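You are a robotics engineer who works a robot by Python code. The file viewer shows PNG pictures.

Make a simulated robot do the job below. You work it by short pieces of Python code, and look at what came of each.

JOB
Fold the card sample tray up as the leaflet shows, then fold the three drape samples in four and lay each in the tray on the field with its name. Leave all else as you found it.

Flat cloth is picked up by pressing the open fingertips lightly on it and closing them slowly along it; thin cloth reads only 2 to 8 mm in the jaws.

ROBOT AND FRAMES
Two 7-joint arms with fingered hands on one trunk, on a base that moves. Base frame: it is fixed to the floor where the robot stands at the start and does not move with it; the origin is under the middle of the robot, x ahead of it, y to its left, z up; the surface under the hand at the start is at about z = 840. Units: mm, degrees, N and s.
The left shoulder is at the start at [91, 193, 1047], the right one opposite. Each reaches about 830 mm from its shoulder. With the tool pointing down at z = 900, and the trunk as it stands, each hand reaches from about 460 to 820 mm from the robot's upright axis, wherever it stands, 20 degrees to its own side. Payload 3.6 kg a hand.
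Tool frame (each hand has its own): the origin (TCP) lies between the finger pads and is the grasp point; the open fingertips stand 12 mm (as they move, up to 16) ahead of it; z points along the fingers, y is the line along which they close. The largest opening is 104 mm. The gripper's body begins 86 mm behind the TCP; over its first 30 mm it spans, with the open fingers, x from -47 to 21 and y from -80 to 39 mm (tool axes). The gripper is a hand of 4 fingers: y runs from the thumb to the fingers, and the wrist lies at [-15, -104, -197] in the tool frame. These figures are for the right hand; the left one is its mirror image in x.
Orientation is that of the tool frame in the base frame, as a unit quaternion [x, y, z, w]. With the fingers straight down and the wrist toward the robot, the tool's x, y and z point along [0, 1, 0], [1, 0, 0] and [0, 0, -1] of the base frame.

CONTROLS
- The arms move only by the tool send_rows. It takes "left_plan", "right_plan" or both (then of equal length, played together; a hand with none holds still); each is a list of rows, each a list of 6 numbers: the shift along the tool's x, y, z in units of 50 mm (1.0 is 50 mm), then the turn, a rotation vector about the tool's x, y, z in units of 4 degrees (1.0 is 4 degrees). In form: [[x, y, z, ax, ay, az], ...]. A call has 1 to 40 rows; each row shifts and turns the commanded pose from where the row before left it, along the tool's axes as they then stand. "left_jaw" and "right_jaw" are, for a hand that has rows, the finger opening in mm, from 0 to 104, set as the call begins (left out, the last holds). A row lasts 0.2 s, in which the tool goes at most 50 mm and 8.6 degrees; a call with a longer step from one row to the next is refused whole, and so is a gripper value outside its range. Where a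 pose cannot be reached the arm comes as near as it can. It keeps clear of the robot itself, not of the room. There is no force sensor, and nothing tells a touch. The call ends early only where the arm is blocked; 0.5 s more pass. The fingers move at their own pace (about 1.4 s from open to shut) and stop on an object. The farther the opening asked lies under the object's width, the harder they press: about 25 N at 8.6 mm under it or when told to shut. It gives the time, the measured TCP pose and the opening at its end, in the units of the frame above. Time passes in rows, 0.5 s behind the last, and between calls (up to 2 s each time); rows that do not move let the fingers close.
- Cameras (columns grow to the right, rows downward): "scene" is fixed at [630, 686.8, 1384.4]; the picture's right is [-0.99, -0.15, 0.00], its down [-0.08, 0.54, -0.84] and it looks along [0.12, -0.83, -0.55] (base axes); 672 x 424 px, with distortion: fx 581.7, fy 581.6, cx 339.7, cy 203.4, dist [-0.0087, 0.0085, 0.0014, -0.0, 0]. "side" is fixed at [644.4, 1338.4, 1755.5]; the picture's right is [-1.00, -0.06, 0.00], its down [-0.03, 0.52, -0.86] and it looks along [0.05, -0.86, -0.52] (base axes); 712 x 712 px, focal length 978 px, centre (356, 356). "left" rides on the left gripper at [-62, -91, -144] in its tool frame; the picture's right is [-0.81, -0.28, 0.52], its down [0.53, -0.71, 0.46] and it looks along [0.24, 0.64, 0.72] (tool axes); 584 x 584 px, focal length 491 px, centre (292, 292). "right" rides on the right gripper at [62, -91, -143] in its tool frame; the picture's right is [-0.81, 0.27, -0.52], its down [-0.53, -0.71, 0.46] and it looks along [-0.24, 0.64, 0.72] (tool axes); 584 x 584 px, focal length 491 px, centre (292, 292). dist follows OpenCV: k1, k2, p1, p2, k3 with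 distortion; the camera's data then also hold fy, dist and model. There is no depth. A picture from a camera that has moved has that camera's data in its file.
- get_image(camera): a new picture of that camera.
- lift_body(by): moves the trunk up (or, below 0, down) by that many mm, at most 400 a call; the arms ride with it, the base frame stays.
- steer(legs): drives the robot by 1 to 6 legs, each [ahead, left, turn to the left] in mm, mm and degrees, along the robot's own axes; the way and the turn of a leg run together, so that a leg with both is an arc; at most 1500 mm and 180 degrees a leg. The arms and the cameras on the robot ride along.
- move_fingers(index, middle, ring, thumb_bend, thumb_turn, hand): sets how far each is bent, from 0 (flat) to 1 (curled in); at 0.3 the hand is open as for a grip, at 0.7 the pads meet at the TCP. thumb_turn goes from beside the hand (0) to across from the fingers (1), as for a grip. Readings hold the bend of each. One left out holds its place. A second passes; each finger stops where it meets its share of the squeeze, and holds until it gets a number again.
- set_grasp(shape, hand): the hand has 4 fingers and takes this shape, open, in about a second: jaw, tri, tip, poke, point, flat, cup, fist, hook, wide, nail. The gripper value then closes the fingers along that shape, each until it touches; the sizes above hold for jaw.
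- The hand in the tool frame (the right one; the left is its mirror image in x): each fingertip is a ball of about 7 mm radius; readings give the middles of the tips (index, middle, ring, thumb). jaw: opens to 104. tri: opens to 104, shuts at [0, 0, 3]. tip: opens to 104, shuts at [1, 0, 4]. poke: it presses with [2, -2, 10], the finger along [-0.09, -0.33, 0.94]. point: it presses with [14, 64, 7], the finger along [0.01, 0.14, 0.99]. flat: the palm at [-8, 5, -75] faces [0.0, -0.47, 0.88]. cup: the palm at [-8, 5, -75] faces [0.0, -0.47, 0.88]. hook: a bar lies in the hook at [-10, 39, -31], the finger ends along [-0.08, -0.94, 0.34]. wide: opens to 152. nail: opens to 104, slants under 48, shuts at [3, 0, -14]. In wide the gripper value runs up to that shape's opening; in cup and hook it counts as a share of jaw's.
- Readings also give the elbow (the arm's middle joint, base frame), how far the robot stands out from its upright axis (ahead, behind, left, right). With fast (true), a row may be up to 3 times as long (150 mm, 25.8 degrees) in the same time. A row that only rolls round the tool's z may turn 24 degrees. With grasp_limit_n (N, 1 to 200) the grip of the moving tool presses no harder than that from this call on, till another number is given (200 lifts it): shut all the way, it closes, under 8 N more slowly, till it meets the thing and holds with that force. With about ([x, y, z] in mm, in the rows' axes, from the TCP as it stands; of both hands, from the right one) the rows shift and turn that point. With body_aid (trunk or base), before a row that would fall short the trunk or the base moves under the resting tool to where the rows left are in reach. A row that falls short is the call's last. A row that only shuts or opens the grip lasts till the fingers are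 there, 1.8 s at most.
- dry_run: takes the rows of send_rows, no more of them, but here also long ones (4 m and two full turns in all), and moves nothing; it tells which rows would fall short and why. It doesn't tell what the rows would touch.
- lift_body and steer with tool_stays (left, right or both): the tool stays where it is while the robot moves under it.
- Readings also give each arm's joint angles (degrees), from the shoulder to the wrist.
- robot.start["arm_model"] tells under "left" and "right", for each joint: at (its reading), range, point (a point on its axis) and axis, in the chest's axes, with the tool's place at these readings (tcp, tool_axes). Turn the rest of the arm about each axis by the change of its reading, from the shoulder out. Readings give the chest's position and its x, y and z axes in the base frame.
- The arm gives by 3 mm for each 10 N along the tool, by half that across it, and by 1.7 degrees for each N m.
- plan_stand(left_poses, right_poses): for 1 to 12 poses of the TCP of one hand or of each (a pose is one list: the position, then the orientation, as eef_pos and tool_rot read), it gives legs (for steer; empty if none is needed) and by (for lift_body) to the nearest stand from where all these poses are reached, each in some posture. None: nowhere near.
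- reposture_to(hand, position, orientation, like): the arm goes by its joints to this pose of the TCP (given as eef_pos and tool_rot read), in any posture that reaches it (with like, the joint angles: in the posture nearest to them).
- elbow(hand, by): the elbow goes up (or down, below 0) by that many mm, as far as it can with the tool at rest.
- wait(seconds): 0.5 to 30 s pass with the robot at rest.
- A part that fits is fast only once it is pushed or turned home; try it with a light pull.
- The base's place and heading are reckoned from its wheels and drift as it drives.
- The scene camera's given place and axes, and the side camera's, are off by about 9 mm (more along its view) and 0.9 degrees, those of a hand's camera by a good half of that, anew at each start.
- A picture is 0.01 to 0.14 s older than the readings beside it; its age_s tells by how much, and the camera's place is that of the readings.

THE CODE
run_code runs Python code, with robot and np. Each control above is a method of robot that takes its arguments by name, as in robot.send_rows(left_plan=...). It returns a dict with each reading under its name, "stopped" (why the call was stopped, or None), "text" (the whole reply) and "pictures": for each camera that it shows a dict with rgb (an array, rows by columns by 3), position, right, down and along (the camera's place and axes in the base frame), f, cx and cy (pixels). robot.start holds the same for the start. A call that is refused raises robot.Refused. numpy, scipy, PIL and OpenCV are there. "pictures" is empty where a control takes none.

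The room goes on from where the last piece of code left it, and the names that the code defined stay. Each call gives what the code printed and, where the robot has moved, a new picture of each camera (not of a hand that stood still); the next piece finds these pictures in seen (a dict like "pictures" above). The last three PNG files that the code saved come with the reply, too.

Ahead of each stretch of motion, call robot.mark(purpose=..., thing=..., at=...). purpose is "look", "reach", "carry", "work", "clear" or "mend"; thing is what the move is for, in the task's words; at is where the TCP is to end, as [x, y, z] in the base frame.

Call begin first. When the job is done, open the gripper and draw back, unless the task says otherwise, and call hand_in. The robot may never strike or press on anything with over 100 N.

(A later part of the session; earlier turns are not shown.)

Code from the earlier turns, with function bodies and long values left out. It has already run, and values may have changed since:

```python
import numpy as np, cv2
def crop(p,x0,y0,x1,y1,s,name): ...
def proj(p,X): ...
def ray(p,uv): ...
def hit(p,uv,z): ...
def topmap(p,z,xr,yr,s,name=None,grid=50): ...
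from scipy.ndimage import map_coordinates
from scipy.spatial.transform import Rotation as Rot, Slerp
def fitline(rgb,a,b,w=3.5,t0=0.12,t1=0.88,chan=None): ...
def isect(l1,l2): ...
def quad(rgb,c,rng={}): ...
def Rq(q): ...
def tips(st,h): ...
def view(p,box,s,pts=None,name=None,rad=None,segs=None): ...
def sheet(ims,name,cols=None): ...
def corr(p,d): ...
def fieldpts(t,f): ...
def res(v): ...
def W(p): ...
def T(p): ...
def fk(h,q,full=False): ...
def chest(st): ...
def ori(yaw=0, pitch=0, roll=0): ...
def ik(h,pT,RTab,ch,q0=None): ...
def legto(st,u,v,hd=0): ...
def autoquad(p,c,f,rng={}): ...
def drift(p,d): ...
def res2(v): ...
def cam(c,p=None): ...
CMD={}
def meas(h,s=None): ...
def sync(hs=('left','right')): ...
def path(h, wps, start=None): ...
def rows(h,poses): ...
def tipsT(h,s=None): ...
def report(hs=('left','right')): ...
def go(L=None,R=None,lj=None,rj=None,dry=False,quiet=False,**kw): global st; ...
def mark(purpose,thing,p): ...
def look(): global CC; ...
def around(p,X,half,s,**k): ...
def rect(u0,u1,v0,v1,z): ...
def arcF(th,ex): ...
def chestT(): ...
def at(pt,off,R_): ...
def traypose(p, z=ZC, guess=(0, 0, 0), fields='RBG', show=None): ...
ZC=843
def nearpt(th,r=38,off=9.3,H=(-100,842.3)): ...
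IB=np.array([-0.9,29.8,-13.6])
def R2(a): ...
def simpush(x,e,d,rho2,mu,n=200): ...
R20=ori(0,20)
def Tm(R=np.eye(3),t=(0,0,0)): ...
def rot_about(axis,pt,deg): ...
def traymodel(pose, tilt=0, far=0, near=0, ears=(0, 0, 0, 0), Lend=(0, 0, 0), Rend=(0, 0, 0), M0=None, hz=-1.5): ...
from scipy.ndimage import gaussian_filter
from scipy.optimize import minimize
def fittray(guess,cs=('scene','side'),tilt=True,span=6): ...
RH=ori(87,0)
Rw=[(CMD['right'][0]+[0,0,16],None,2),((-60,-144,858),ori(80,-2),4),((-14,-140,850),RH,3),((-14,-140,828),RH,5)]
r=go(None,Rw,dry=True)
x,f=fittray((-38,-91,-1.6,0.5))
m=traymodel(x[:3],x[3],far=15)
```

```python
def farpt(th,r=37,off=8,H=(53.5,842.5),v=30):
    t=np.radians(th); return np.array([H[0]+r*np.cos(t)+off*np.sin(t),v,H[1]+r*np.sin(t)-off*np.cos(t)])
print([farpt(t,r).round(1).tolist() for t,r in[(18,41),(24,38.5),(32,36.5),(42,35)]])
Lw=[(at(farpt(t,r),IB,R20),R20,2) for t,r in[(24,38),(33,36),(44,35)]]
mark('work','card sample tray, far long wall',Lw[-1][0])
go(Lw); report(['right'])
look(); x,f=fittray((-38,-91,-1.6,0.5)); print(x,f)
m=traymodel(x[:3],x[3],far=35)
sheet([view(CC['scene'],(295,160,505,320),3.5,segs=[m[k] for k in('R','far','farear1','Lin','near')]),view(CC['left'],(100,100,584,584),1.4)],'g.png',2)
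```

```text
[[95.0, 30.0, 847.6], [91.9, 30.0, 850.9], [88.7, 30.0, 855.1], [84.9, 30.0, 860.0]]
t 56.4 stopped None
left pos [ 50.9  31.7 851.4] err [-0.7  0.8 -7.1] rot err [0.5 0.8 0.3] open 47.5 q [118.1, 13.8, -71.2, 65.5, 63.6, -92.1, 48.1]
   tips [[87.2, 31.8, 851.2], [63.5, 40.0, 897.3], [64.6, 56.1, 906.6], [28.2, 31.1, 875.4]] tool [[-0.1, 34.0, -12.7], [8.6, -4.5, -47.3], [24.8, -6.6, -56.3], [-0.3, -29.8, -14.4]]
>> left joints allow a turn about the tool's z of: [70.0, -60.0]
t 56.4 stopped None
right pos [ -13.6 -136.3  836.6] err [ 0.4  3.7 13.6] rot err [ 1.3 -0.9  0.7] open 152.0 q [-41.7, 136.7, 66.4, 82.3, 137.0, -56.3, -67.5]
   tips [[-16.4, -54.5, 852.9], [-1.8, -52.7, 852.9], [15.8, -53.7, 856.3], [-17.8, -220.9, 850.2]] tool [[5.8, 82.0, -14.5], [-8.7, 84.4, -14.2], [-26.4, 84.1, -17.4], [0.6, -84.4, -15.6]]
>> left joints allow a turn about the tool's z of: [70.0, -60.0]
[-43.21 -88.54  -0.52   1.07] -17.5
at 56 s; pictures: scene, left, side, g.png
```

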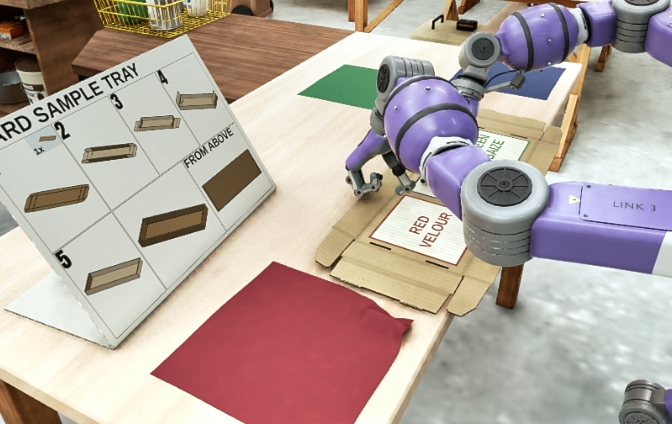

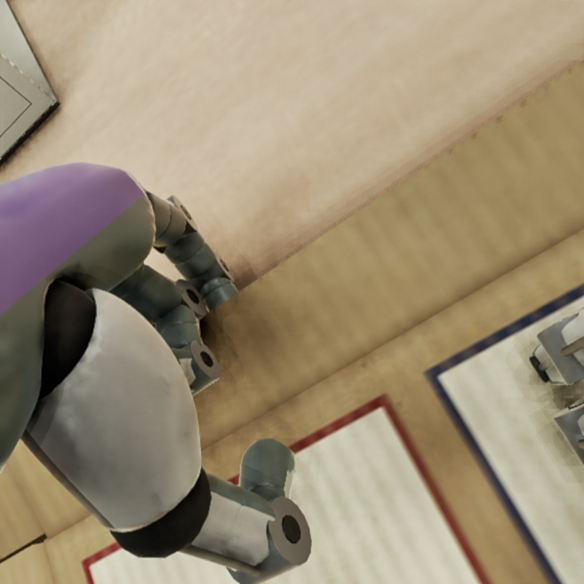

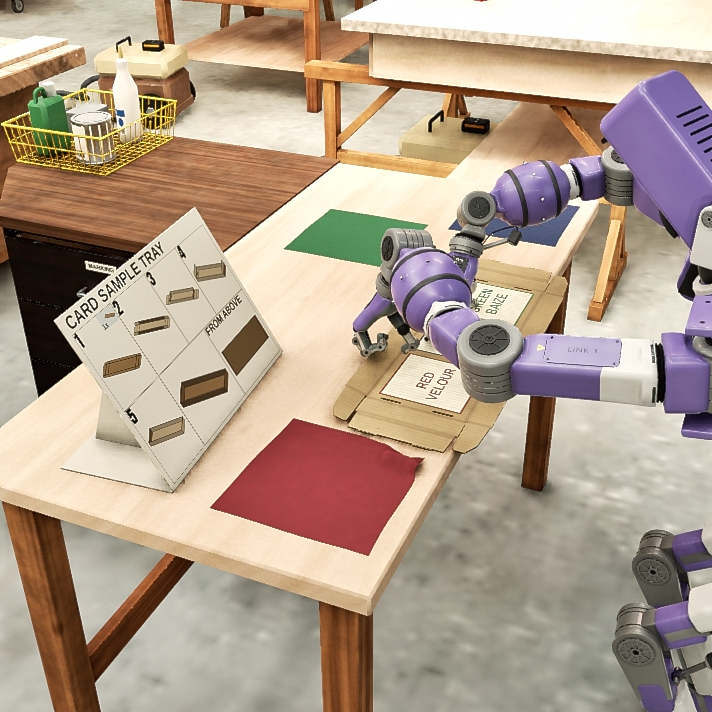

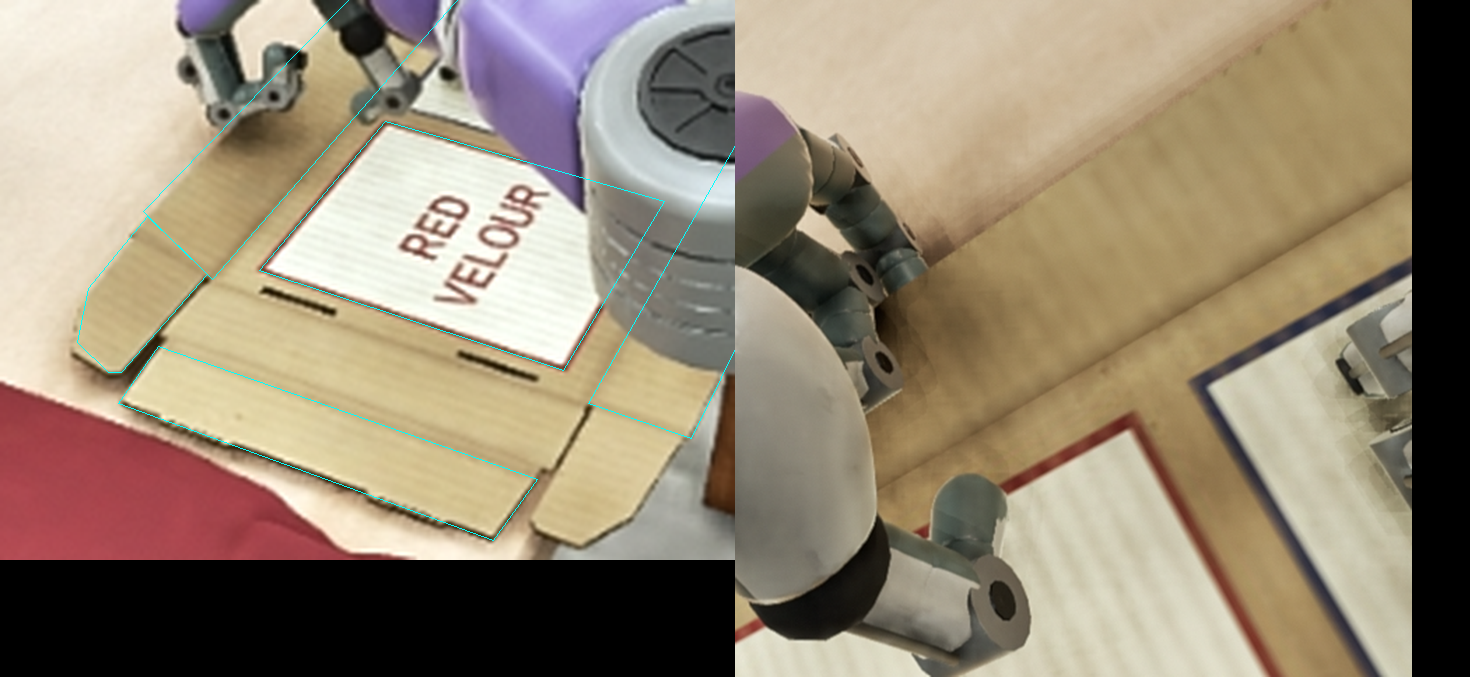

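```python
Lw=[(None,None,1),(at((82.5,30,866),IB,R20),R20,2),(at((77,30,871),IB,R20),R20,2)]
mark('work','card sample tray, far long wall',Lw[-1][0])
go(Lw,[((-14,-139,818),RH,2)])
look(); x,f=fittray((-43,-89,-0.5,0.5)); print(x,f)
m=traymodel(x[:3],x[3],far=35)
sheet([view(CC['scene'],(295,160,505,320),3.5,segs=[m[k] for k in('R','far','farear1','Lin','near')]),view(CC['left'],(100,100,584,584),1.4)],'g.png',2)
```

```text
t 57.9 stopped None
left pos [ 43.4  33.9 862.2] err [-1.   3.  -6.2] rot err [0.4 0.6 0.6] open 45.5 q [118.7, 14.8, -70.5, 68.4, 63.9, -93.8, 49.7]
   tips [[76.2, 33.5, 864.6], [55.7, 42.3, 908.1], [56.8, 58.4, 917.4], [20.5, 33.2, 886.2]] tool [[-0.7, 29.9, -13.8], [8.6, -4.5, -47.3], [24.8, -6.6, -56.3], [-0.3, -29.8, -14.4]]
right pos [ -17.  -136.2  833.2] err [-3.   2.8 15.2] rot err [ 1.3 -0.9  0.7] open 152.0 q [-42.0, 136.7, 66.3, 82.4, 136.9, -56.0, -67.6]
   tips [[-19.7, -54.4, 849.5], [-2.7, -53.6, 850.0], [12.5, -53.7, 852.9], [-21.1, -221.4, 847.9]] tool [[5.8, 82.0, -14.5], [-11.2, 83.5, -14.7], [-26.4, 84.1, -17.4], [0.5, -84.9, -16.7]]
>> left joints allow a turn about the tool's z of: [80.0, -60.0]
>> right joints allow a turn about the tool's z of: [40.0, -30.0]
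[-43.95 -88.11  -0.34  -0.2 ] -17.4
at 58 s; pictures: scene, left, side, g.png
```

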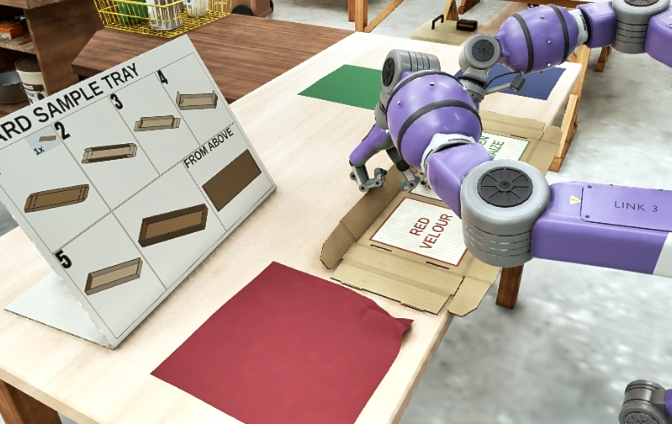

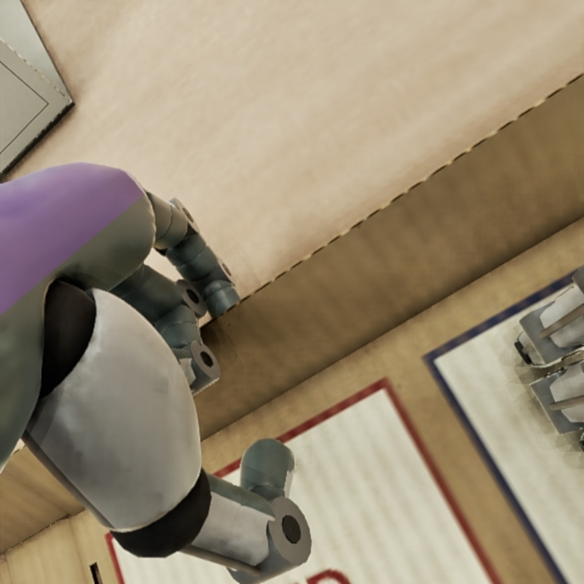

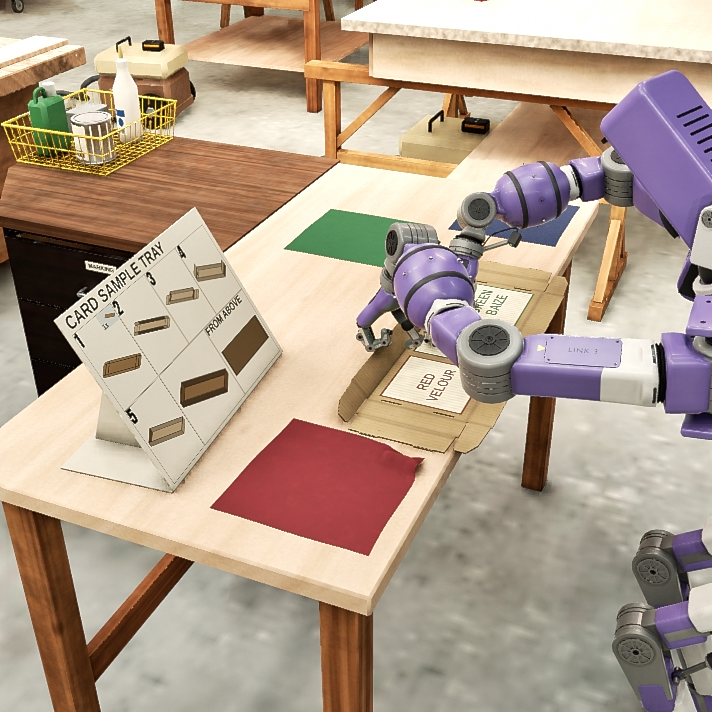

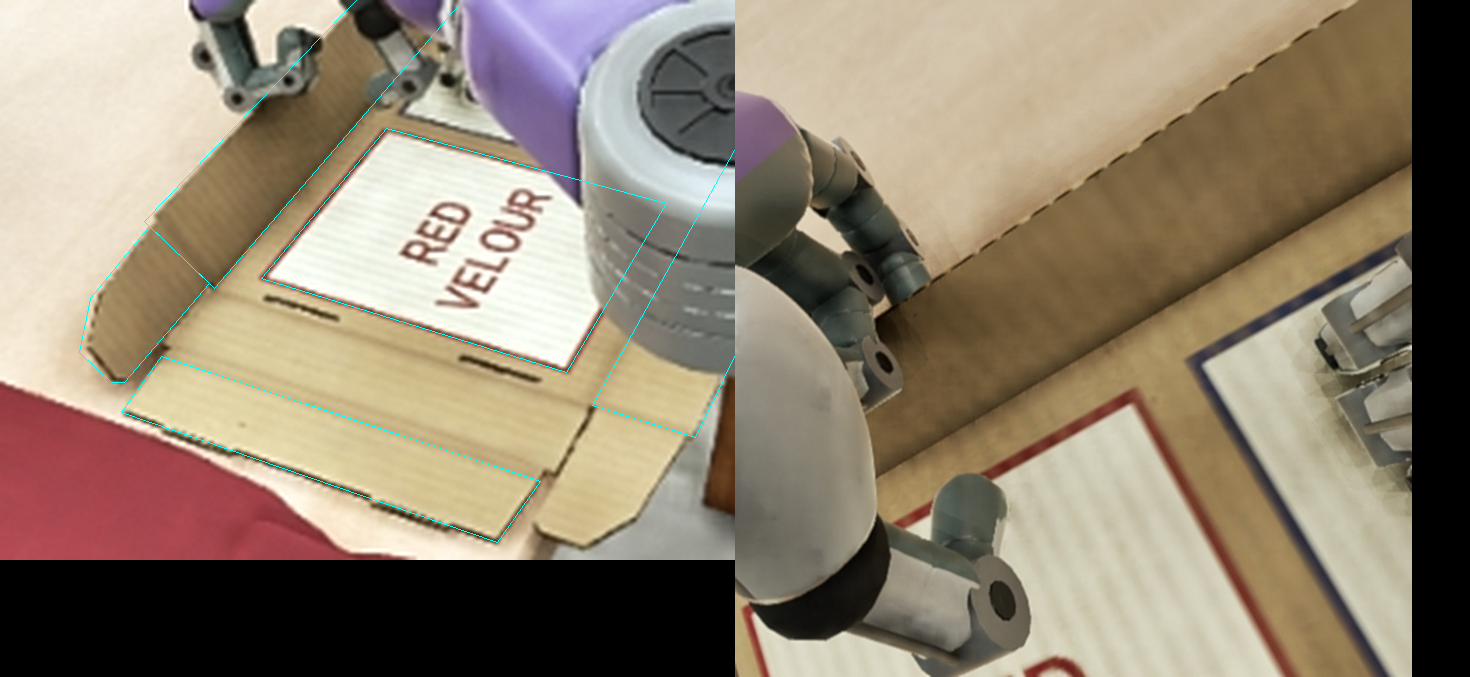

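```python
H=(45.5,842.5)
Lw=[(at(farpt(t,r,3.5,H),IB,R20),R20,2) for t,r in[(62,39),(80,37.5),(98,37),(114,37)]]
mark('work','card sample tray, far long wall',Lw[-1][0])
go(Lw); report(['right'])
look(); x,f=fittray((-44,-88,-0.3,0)); print(x,f)
m=traymodel(x[:3],0,far=112)
a=view(CC['scene'],(295,160,505,320),3.5,segs=[m[k] for k in('R','far','farear1','Lin','near')])
mark('clear','card sample tray, far long wall',at((66,30,880),IB,R20))
go([(at((45,30,881),IB,R20),R20,2),(at((66,30,880),IB,R20),R20,2)])
look(); x,f=fittray((-44,-88,-0.3,0)); print(x,f)
m=traymodel(x[:3],0,far=90)
sheet([a,view(CC['scene'],(295,160,505,320),3.5,segs=[m[k] for k in('R','far','farear1','Lin','near')])],'g.png',2)
```

```text
t 60.0 stopped None
left pos [  4.9  30.8 877.2] err [ 3.9 -0.1  2.1] rot err [ 0.2 -0.8  0.5] open 46.2 q [119.0, 20.0, -70.9, 82.8, 65.8, -97.3, 58.3]
   tips [[37.9, 29.9, 880.9], [16.1, 39.3, 923.4], [16.9, 55.5, 932.6], [-18.5, 30.2, 900.6]] tool [[-1.2, 30.0, -14.4], [8.6, -4.5, -47.3], [24.8, -6.6, -56.3], [-0.3, -29.8, -14.4]]
>> left joints allow a turn about the tool's z of: [100.0, -80.0]
t 60.0 stopped None
right pos [ -15.5 -135.5  833.5] err [-1.5  3.5 15.5] rot err [ 1.4 -1.1  0.7] open 151.9 q [-42.0, 136.5, 66.4, 82.5, 137.1, -55.9, -67.6]
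   tips [[-18.3, -53.7, 850.0], [-3.7, -53.3, 848.9], [13.9, -53.0, 853.5], [-19.7, -220.7, 848.0]] tool [[5.8, 82.0, -14.5], [-8.8, 83.0, -13.1], [-26.4, 84.1, -17.4], [0.5, -84.9, -16.7]]
>> left joints allow a turn about the tool's z of: [100.0, -80.0]
[-53.   -90.96   2.85  -0.45] -13.8
t 62.1 stopped None
left pos [ 33.6  29.7 876.5] err [ 0.3 -1.2 -0.9] rot err [ 0.2 -0.5 -0.2] open 44.8 q [120.0, 15.9, -70.9, 72.2, 65.1, -94.8, 51.8]
   tips [[66.4, 28.6, 878.7], [45.2, 38.0, 922.6], [46.3, 54.2, 931.9], [10.3, 29.3, 900.0]] tool [[-1.0, 30.2, -13.1], [8.6, -4.5, -47.3], [24.8, -6.6, -56.3], [-0.3, -29.8, -14.4]]
>> left joints allow a turn about the tool's z of: [80.0, -60.0]
[-37.49 -91.66   2.02  -0.95] -9.8
at 62 s; pictures: scene, left, side, g.png
```

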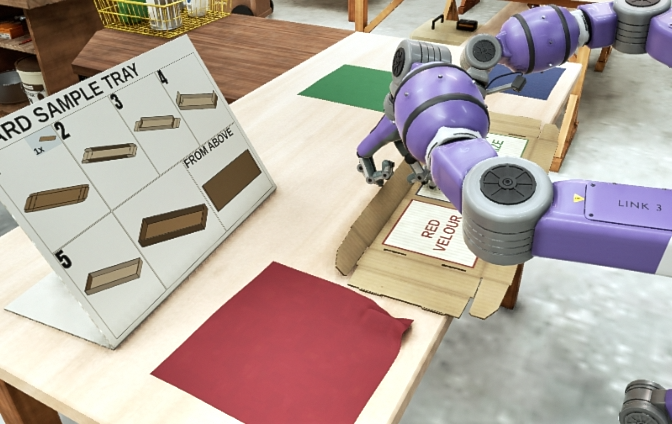

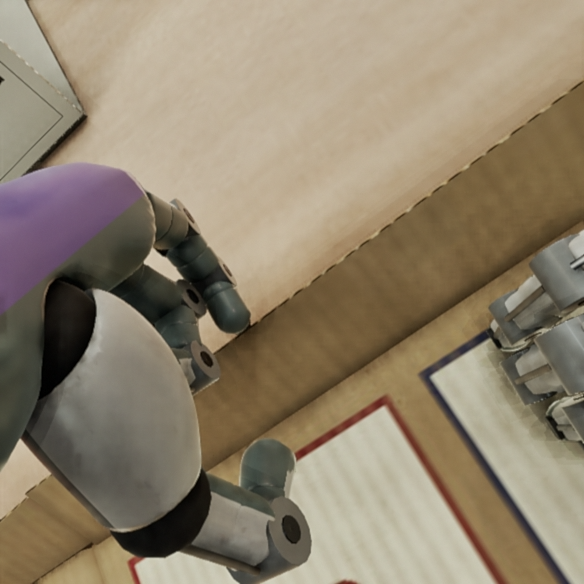

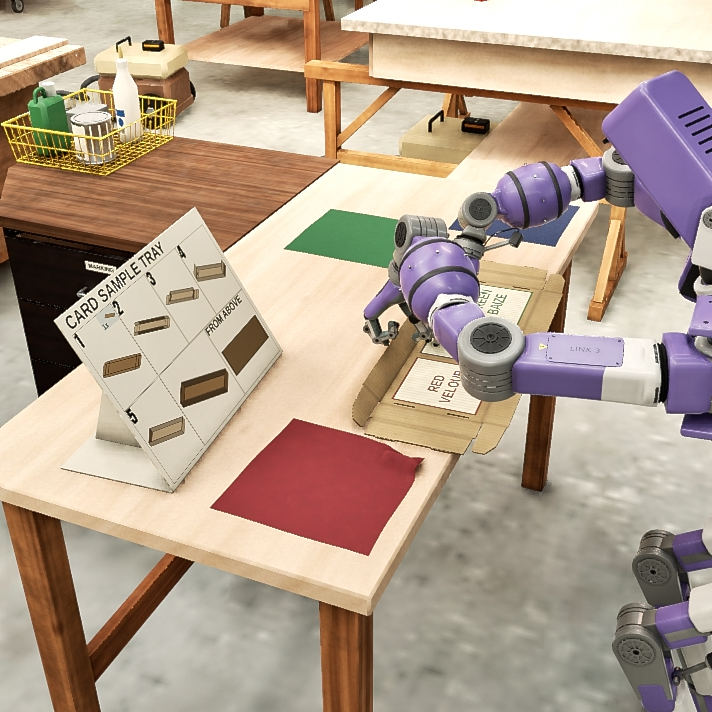

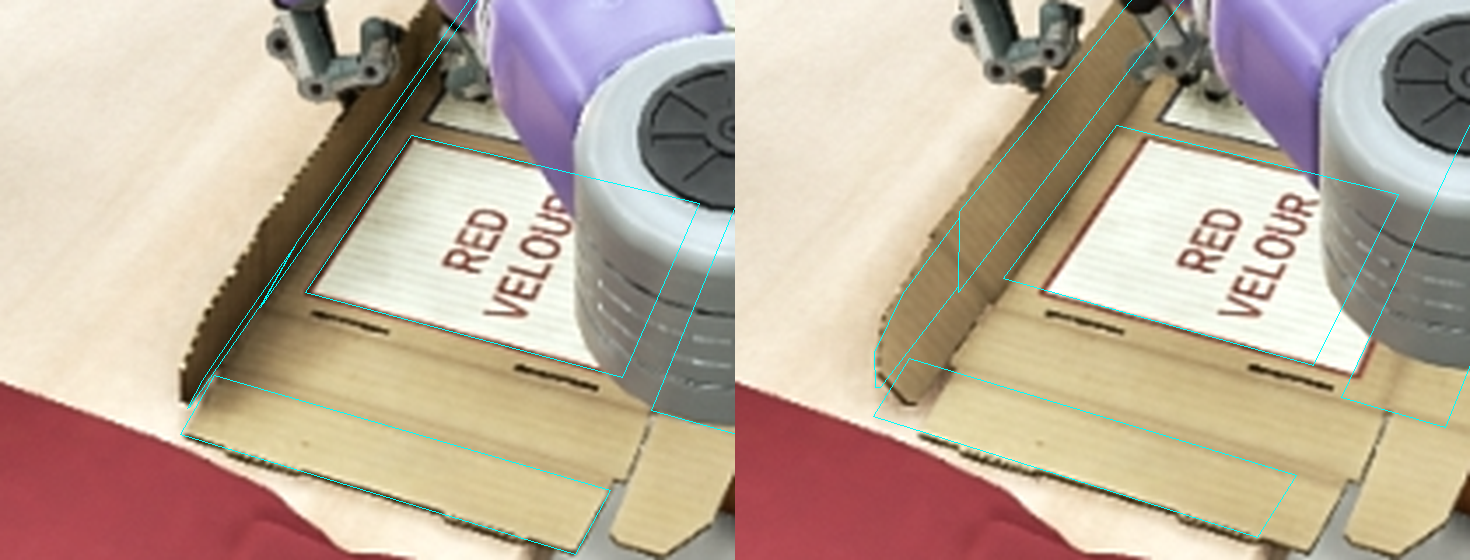

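```python
x,f=fittray((-54,-90,3,0)); print(x,f)
x,f=fittray((-54,-90,3),tilt=False); print(x,f); pose=x
ims=[]
for a_ in(42,48,54):
    m=traymodel(pose,0,far=a_); ims.append(view(CC['scene'],(320,180,440,300),4,segs=[m[k] for k in('R','far','farear1')]))
sheet(ims,'g.png',3)
```

```text
[-52.87 -90.52   2.95  -0.17] -17.0
[-52.98 -90.19   2.97] -17.0
at 62 s; pictures: g.png
```

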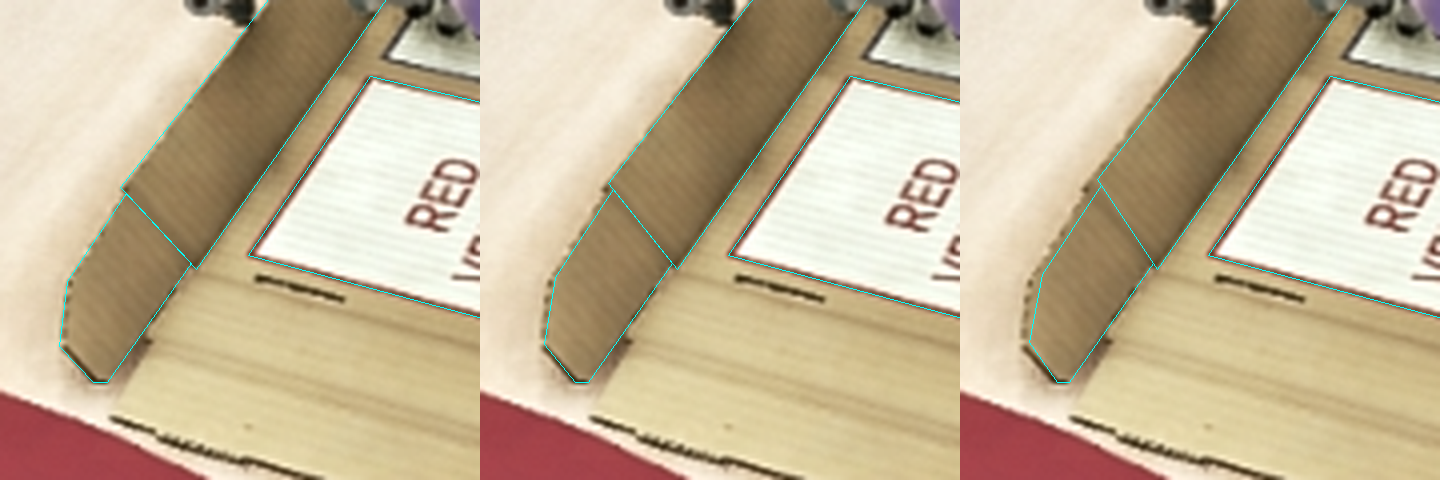

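```python
TB=np.array([-0.3,-29.8,-14.4]); R0=ori(0,0); RH3=ori(87,3)
Lw=[(at((22,22,890),TB,ori(0,8)),ori(0,8),2),(at((30,15,868),TB,R0),R0,2),(at((68,12,866),TB,R0),R0,6)]
Rw=[((-16,-136,840),RH,2),((-18,-128,848),RH3,2),(None,None,6),((-18,-128,838),RH3,2),((-18,-128,816),RH3,4)]
r=go(Lw,Rw,dry=True)
assert 'every row' in r['text']
mark('mend','card sample tray, slide it back and hold it',Lw[-1][0])
go(Lw,Rw)
look(); pose,f=fittray((-27,-90,0),tilt=False); print(pose,f)
```

```text
left rows 16 max step [12.  6.]
right rows 16 max step [13.2  1.5]
every row is in reach
left fingertips at the last pose, as now bent (base frame): [[745.0, -193.0, 866.0], [717.0, -172.0, 899.0], [719.0, -156.0, 908.0], [689.0, -171.0, 866.0]]
right fingertips at the last pose, as now bent (base frame): [[589.0, -195.0, 826.0], [606.0, -201.0, 824.0], [620.0, -206.0, 828.0], [532.0, -351.0, 836.0]]
t 66.5 stopped None
left pos [ 98.5  10.6 851.8] err [ 0.7 -1.7  0.2] rot err [ 0.2 -0.5  0.1] open 45.9 q [116.8, 15.6, -75.9, 74.4, 47.2, -78.6, 57.9]
   tips [[128.6, 9.6, 865.1], [93.6, 19.0, 899.1], [91.4, 35.2, 908.2], [68.1, 10.1, 866.8]] tool [[-1.0, 30.2, -13.1], [8.6, -4.5, -47.3], [24.8, -6.6, -56.3], [-0.4, -30.2, -15.2]]
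right pos [ -14.9 -126.   832.1] err [ 3.1  2.  16.1] rot err [ 3.4 -1.5  0. ] open 152.0 q [-41.4, 137.8, 65.8, 83.6, 135.7, -54.2, -64.9]
   tips [[-17.1, -43.6, 846.2], [0.0, -41.0, 848.0], [15.5, -43.5, 850.8], [-19.9, -210.2, 847.2]] tool [[6.2, 82.3, -13.5], [-10.8, 85.8, -14.9], [-26.4, 84.1, -17.4], [0.3, -84.2, -15.8]]
>> left joints allow a turn about the tool's z of: [80.0, -60.0]
>> right joints allow a turn about the tool's z of: [40.0, -20.0]
[-32.97 -85.79  -1.04] -18.9
at 67 s; pictures: scene, right, left, side
```

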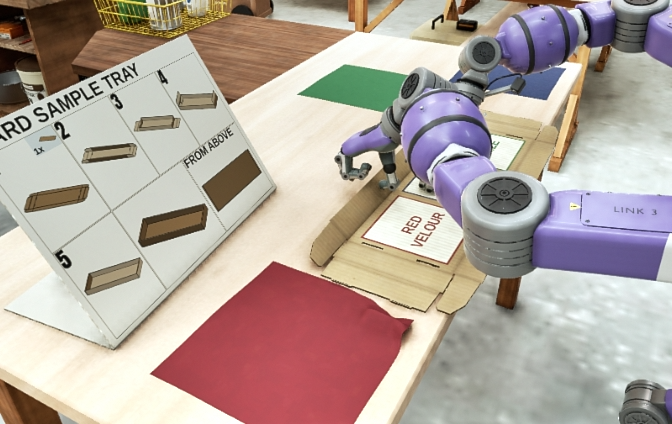

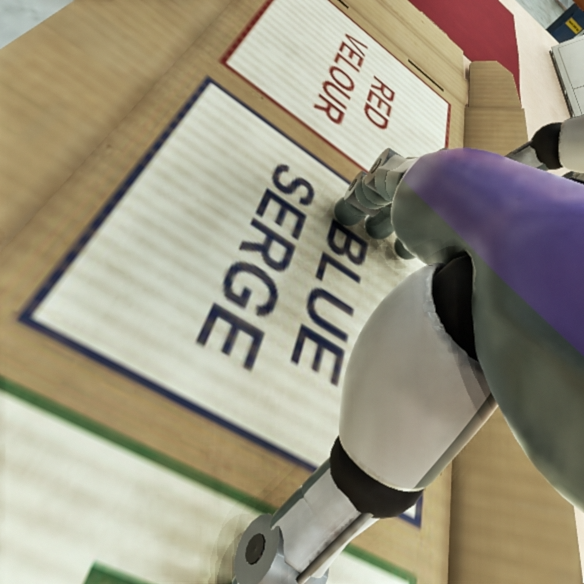

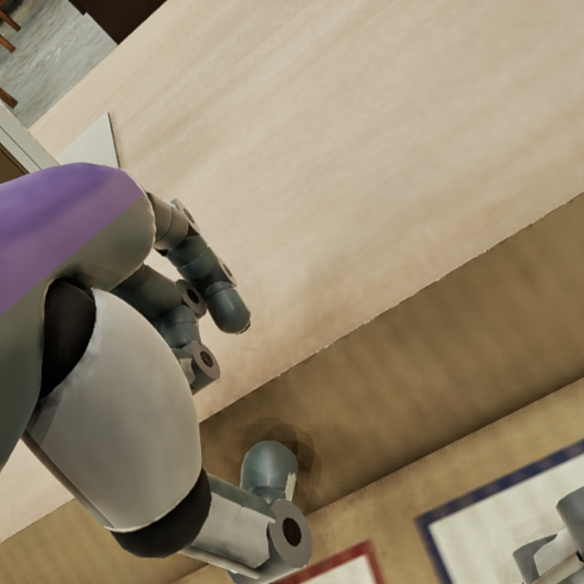

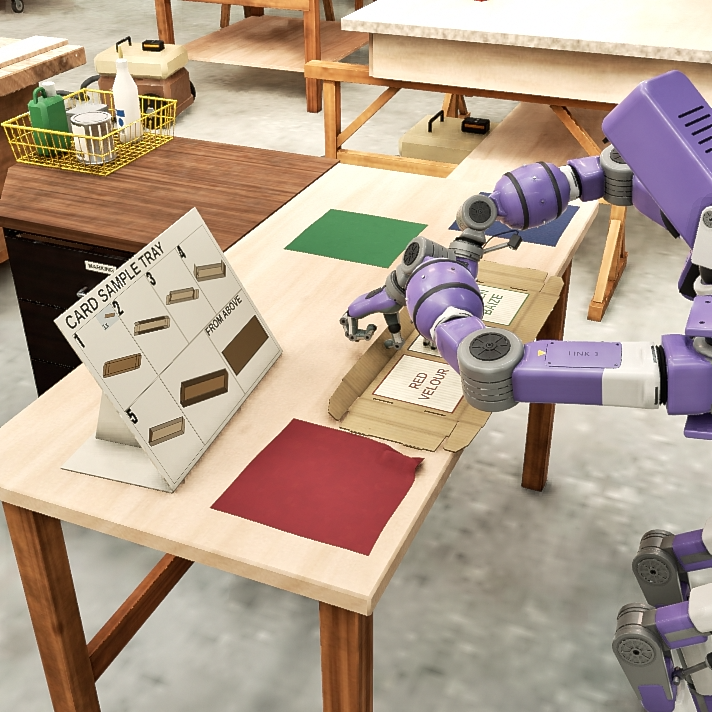

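```python
H=(57,842.5)
def fw(t,r,off,pitch,v=6): R_=ori(0,pitch); return at(farpt(t,r,off,H,v),IB,R_),R_
Lw=[fw(46,40,10,0)+(3,),fw(68,38.5,5,-4)+(2,),fw(90,37,3,-8)+(2,),fw(112,36,2.5,-12)+(2,),fw(134,35,2,-15)+(3,)]
r=go(Lw,dry=True)
assert 'every row' in r['text']
mark('work','card sample tray, far long wall',Lw[-1][0])
go(Lw); report(['right'])
look(); pose,f=fittray((-34,-86,-0.5),tilt=False); print(pose,f)
ims=[]
for a_ in(120,130):
    m=traymodel(pose,0,far=a_); ims.append(view(CC['scene'],(320,170,440,290),5,segs=[m[k] for k in('R','far','farear1')]))
sheet(ims,'g.png',2)
```

```text
left rows 12 max step [14.  2.]
every row is in reach
left fingertips at the last pose, as now bent (base frame): [[655.0, -166.0, 869.0], [620.0, -143.0, 892.0], [620.0, -126.0, 900.0], [600.0, -146.0, 854.0]]
t 69.4 stopped None
left pos [ 12.8   7.9 851.6] err [3.9 1.  3.4] rot err [ 0.3 -0.5 -0.1] open 47.6 q [112.8, 25.7, -82.1, 109.8, 28.1, -88.4, 80.8]
   tips [[39.6, 6.7, 873.5], [-4.2, 16.3, 896.0], [-8.6, 32.5, 904.2], [-20.4, 7.6, 858.2]] tool [[-1.0, 31.7, -13.9], [8.6, -4.5, -47.3], [24.8, -6.6, -56.3], [-0.4, -30.2, -15.2]]
>> left joints allow a turn about the tool's z of: [220.0, -100.0]
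t 69.4 stopped None
right pos [ -16.2 -122.7  834.9] err [ 1.8  5.3 18.9] rot err [ 3.7 -1.6  0.3] open 152.0 q [-41.4, 137.8, 65.9, 83.8, 135.8, -54.2, -65.0]
   tips [[-18.6, -40.8, 850.7], [-1.0, -39.8, 850.7], [13.8, -40.2, 854.0], [-19.9, -206.4, 849.1]] tool [[6.0, 81.9, -14.9], [-11.5, 83.7, -14.5], [-26.4, 84.1, -17.4], [-0.7, -83.6, -15.3]]
>> left joints allow a turn about the tool's z of: [220.0, -100.0]
[-31.16 -86.02  -0.56] -12.3
at 70 s; pictures: scene, left, side, g.png
```

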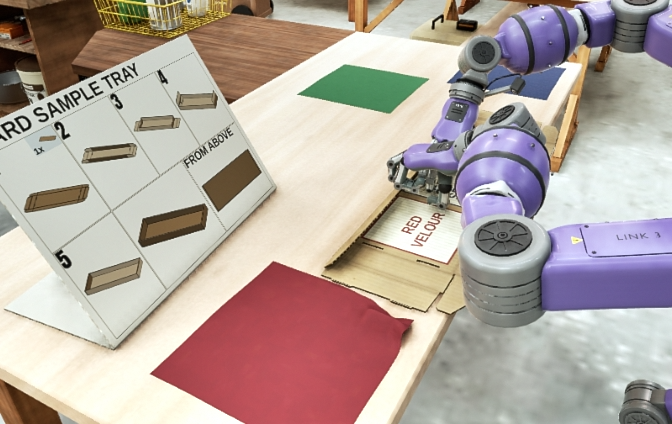

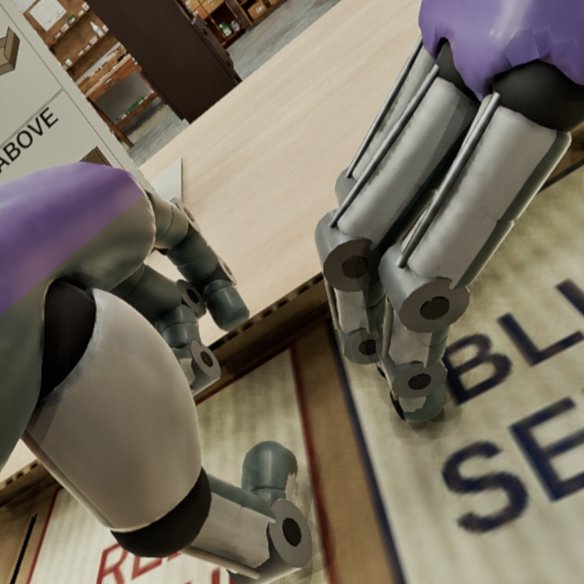

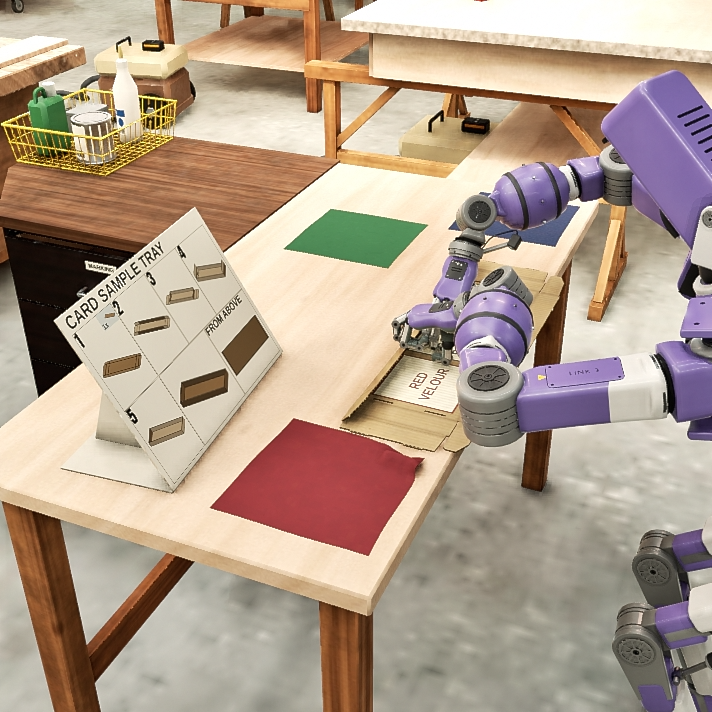

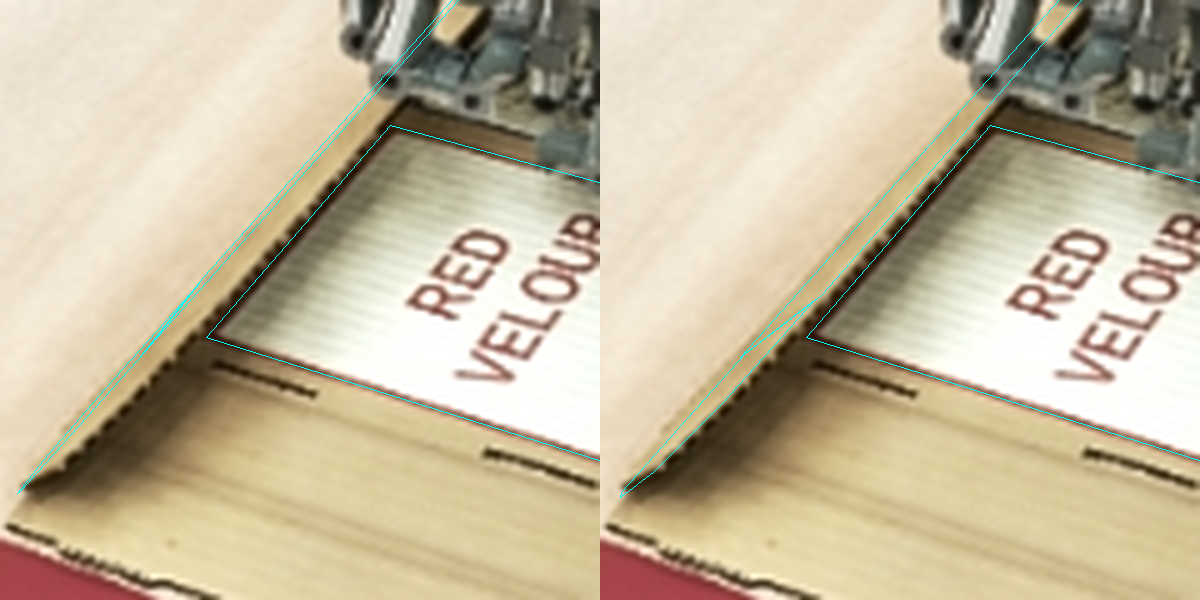

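```python
Lw=[fw(112,38,9,-12)+(2,),fw(88,40,11,-9)+(2,),(at((82,6,884),IB,ori(0,-6)),ori(0,-6),2)]
mark('clear','card sample tray, far long wall',Lw[-1][0])
go(Lw)
look(); pose,f=fittray((-32,-86,-0.5),tilt=False); print(pose,f)
ims=[]
for a_ in(76,83,90):
    m=traymodel(pose,0,far=a_); ims.append(view(CC['scene'],(310,170,430,290),4,segs=[m[k] for k in('R','far','farear1')]))
sheet(ims,'g.png',3)
```

```text
t 71.4 stopped None
left pos [ 50.9   5.2 868.1] err [-2.9 -1.7  0.7] rot err [ 0.2 -0.1 -0. ] open 45.3 q [116.0, 21.1, -76.8, 93.3, 41.3, -84.8, 69.0]
   tips [[78.0, 3.9, 885.3], [41.4, 13.6, 914.7], [38.4, 29.8, 923.4], [19.3, 4.8, 880.0]] tool [[-1.2, 28.8, -14.2], [8.6, -4.5, -47.3], [24.8, -6.6, -56.3], [-0.4, -30.2, -15.2]]
>> left joints allow a turn about the tool's z of: [120.0, -90.0]
[-33.01 -85.71  -1.02] -15.2
at 72 s; pictures: scene, left, side, g.png
```

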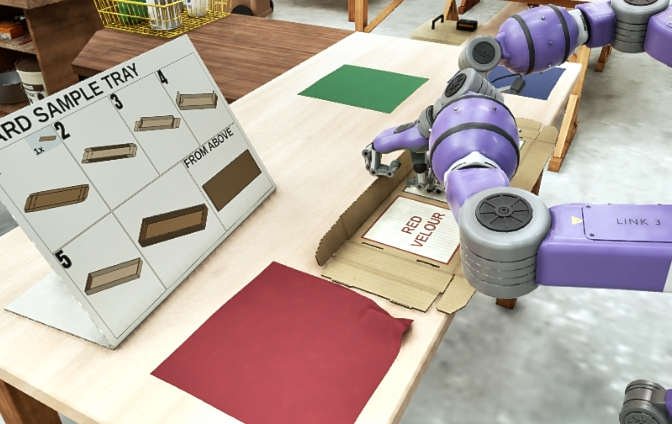

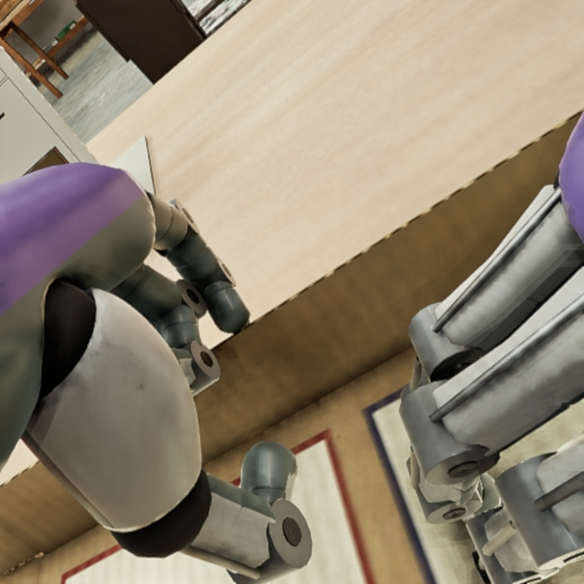

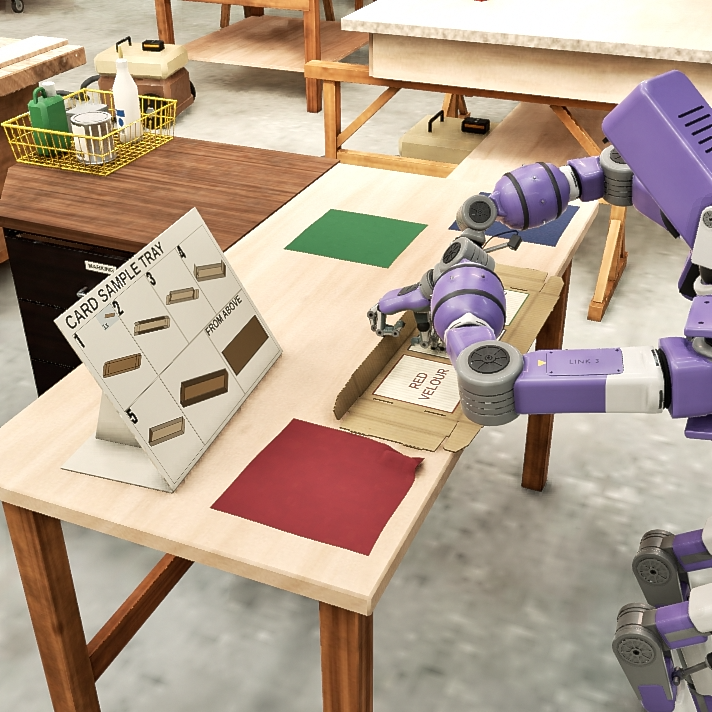

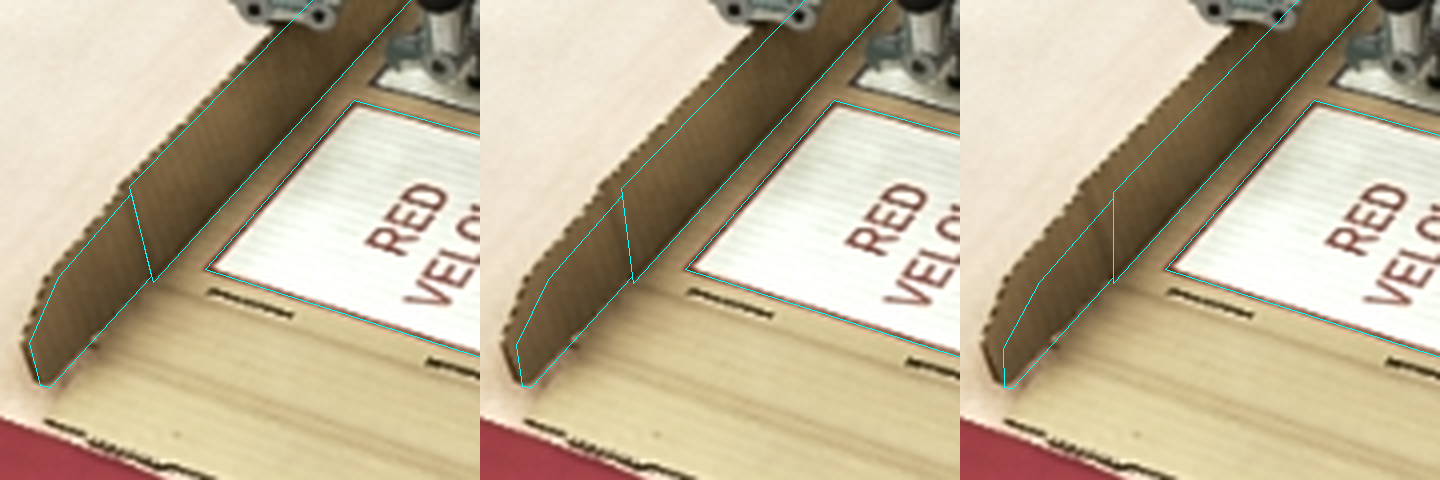

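```python
Rw=[((-17,-126,840),RH3,2),((-34,-126,848),RH3,2),((-52,-126,838),RH3,2),((-52,-126,817),RH3,4)]
Lw=[((52,8,868),ori(0,2),4)]
mark('work','card sample tray, hold the floor down',Rw[-1][0])
go(Lw,Rw,lj=80)
look(); pose,f=fittray((-33,-86,-1),tilt=False); print(pose,f)
tl=tipsT('left'); around(CC['scene'],tl[0],63,6,pts=tl[[0,3]],rad=7,name='g.png')
```

```text
t 74.3 stopped None
left pos [ 51.6   6.  867.8] err [-0.4 -2.  -0.2] rot err [ 0.3 -0.5 -0. ] open 79.5 q [117.9, 19.0, -75.9, 86.3, 49.9, -85.9, 63.9]
   tips [[98.6, 5.4, 862.2], [48.3, 14.4, 915.2], [46.4, 30.5, 924.4], [3.5, 6.1, 866.0]] tool [[-0.6, 47.1, 4.4], [8.6, -4.5, -47.3], [24.8, -6.6, -56.3], [0.0, -48.0, 3.0]]
right pos [ -50.1 -126.1  833.2] err [ 1.9 -0.1 16.2] rot err [ 2.9 -1.3 -0.4] open 152.0 q [-38.3, 133.5, 63.2, 93.8, 132.3, -50.2, -59.3]
   tips [[-50.7, -43.1, 848.2], [-33.9, -39.5, 850.2], [-19.0, -43.8, 851.1], [-55.6, -209.7, 849.5]] tool [[5.3, 82.9, -15.1], [-11.2, 87.5, -16.8], [-26.4, 84.1, -17.4], [0.2, -83.7, -16.3]]
>> left joints allow a turn about the tool's z of: [100.0, -80.0]
>> right joints allow a turn about the tool's z of: [30.0, -40.0]
[-40.21 -89.51  -0.98] -8.6
at 74 s; pictures: scene, right, left, side, g.png
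```

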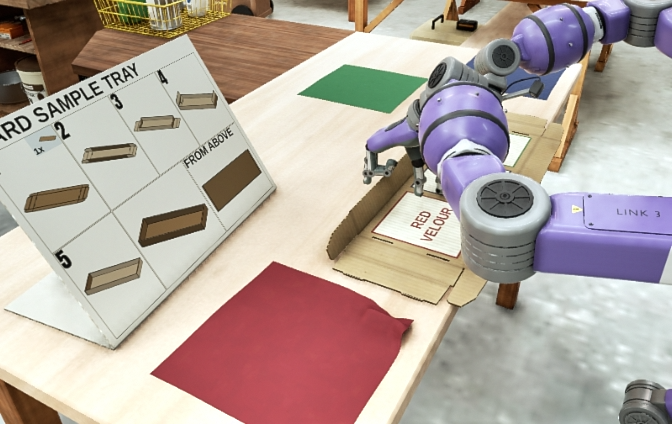

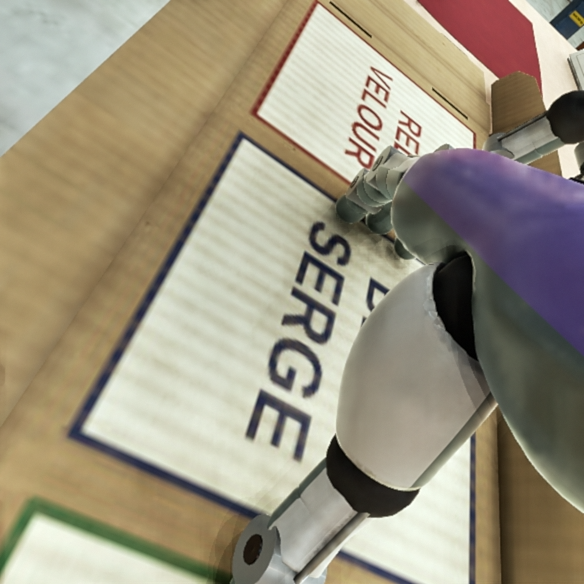

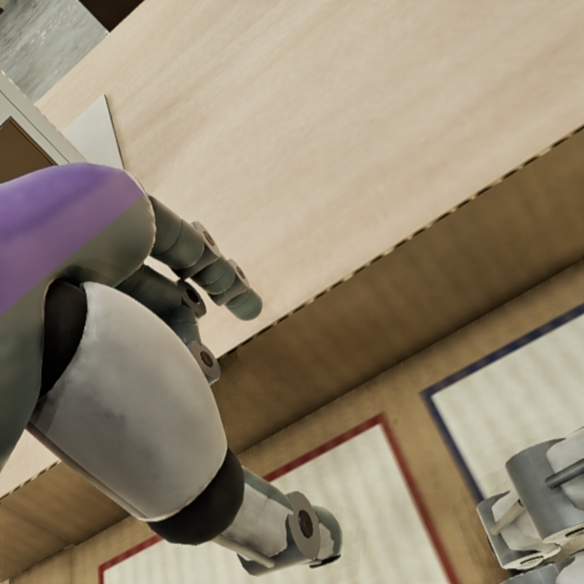

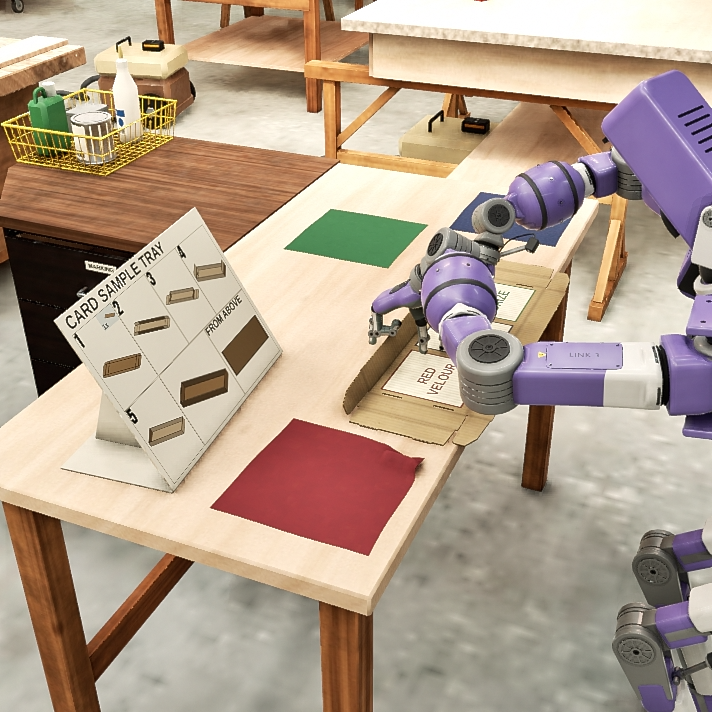

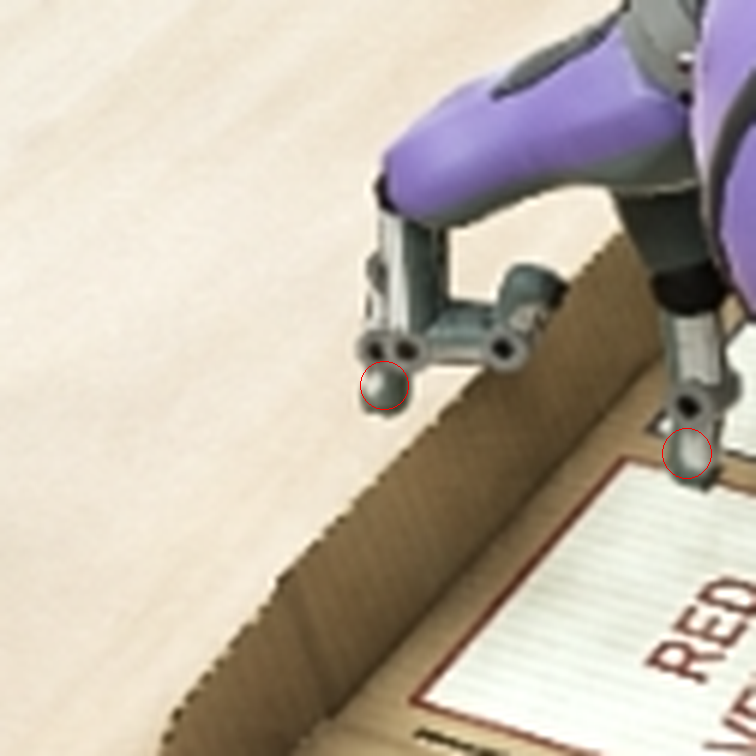

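```python
print(fittray((-48,-92,-1),tilt=False,span=12))
pose,f=fittray((-50,-92,0),tilt=False,span=10); print(pose,f)
m=traymodel(pose,0,far=73)
sheet([view(CC['scene'],(310,150,520,330),3.5,segs=[m[k] for k in('R','far','farear1','Lin')]),view(CC['right'],(0,0,584,584),1.2,segs=[m[k] for k in('R','B')])],'g.png',2)
```

```text
(array([ -40.54, -106.15,   -0.99]), np.float64(-14.7))
[ -40.54 -106.15   -0.99] -14.7
at 74 s; pictures: g.png
```

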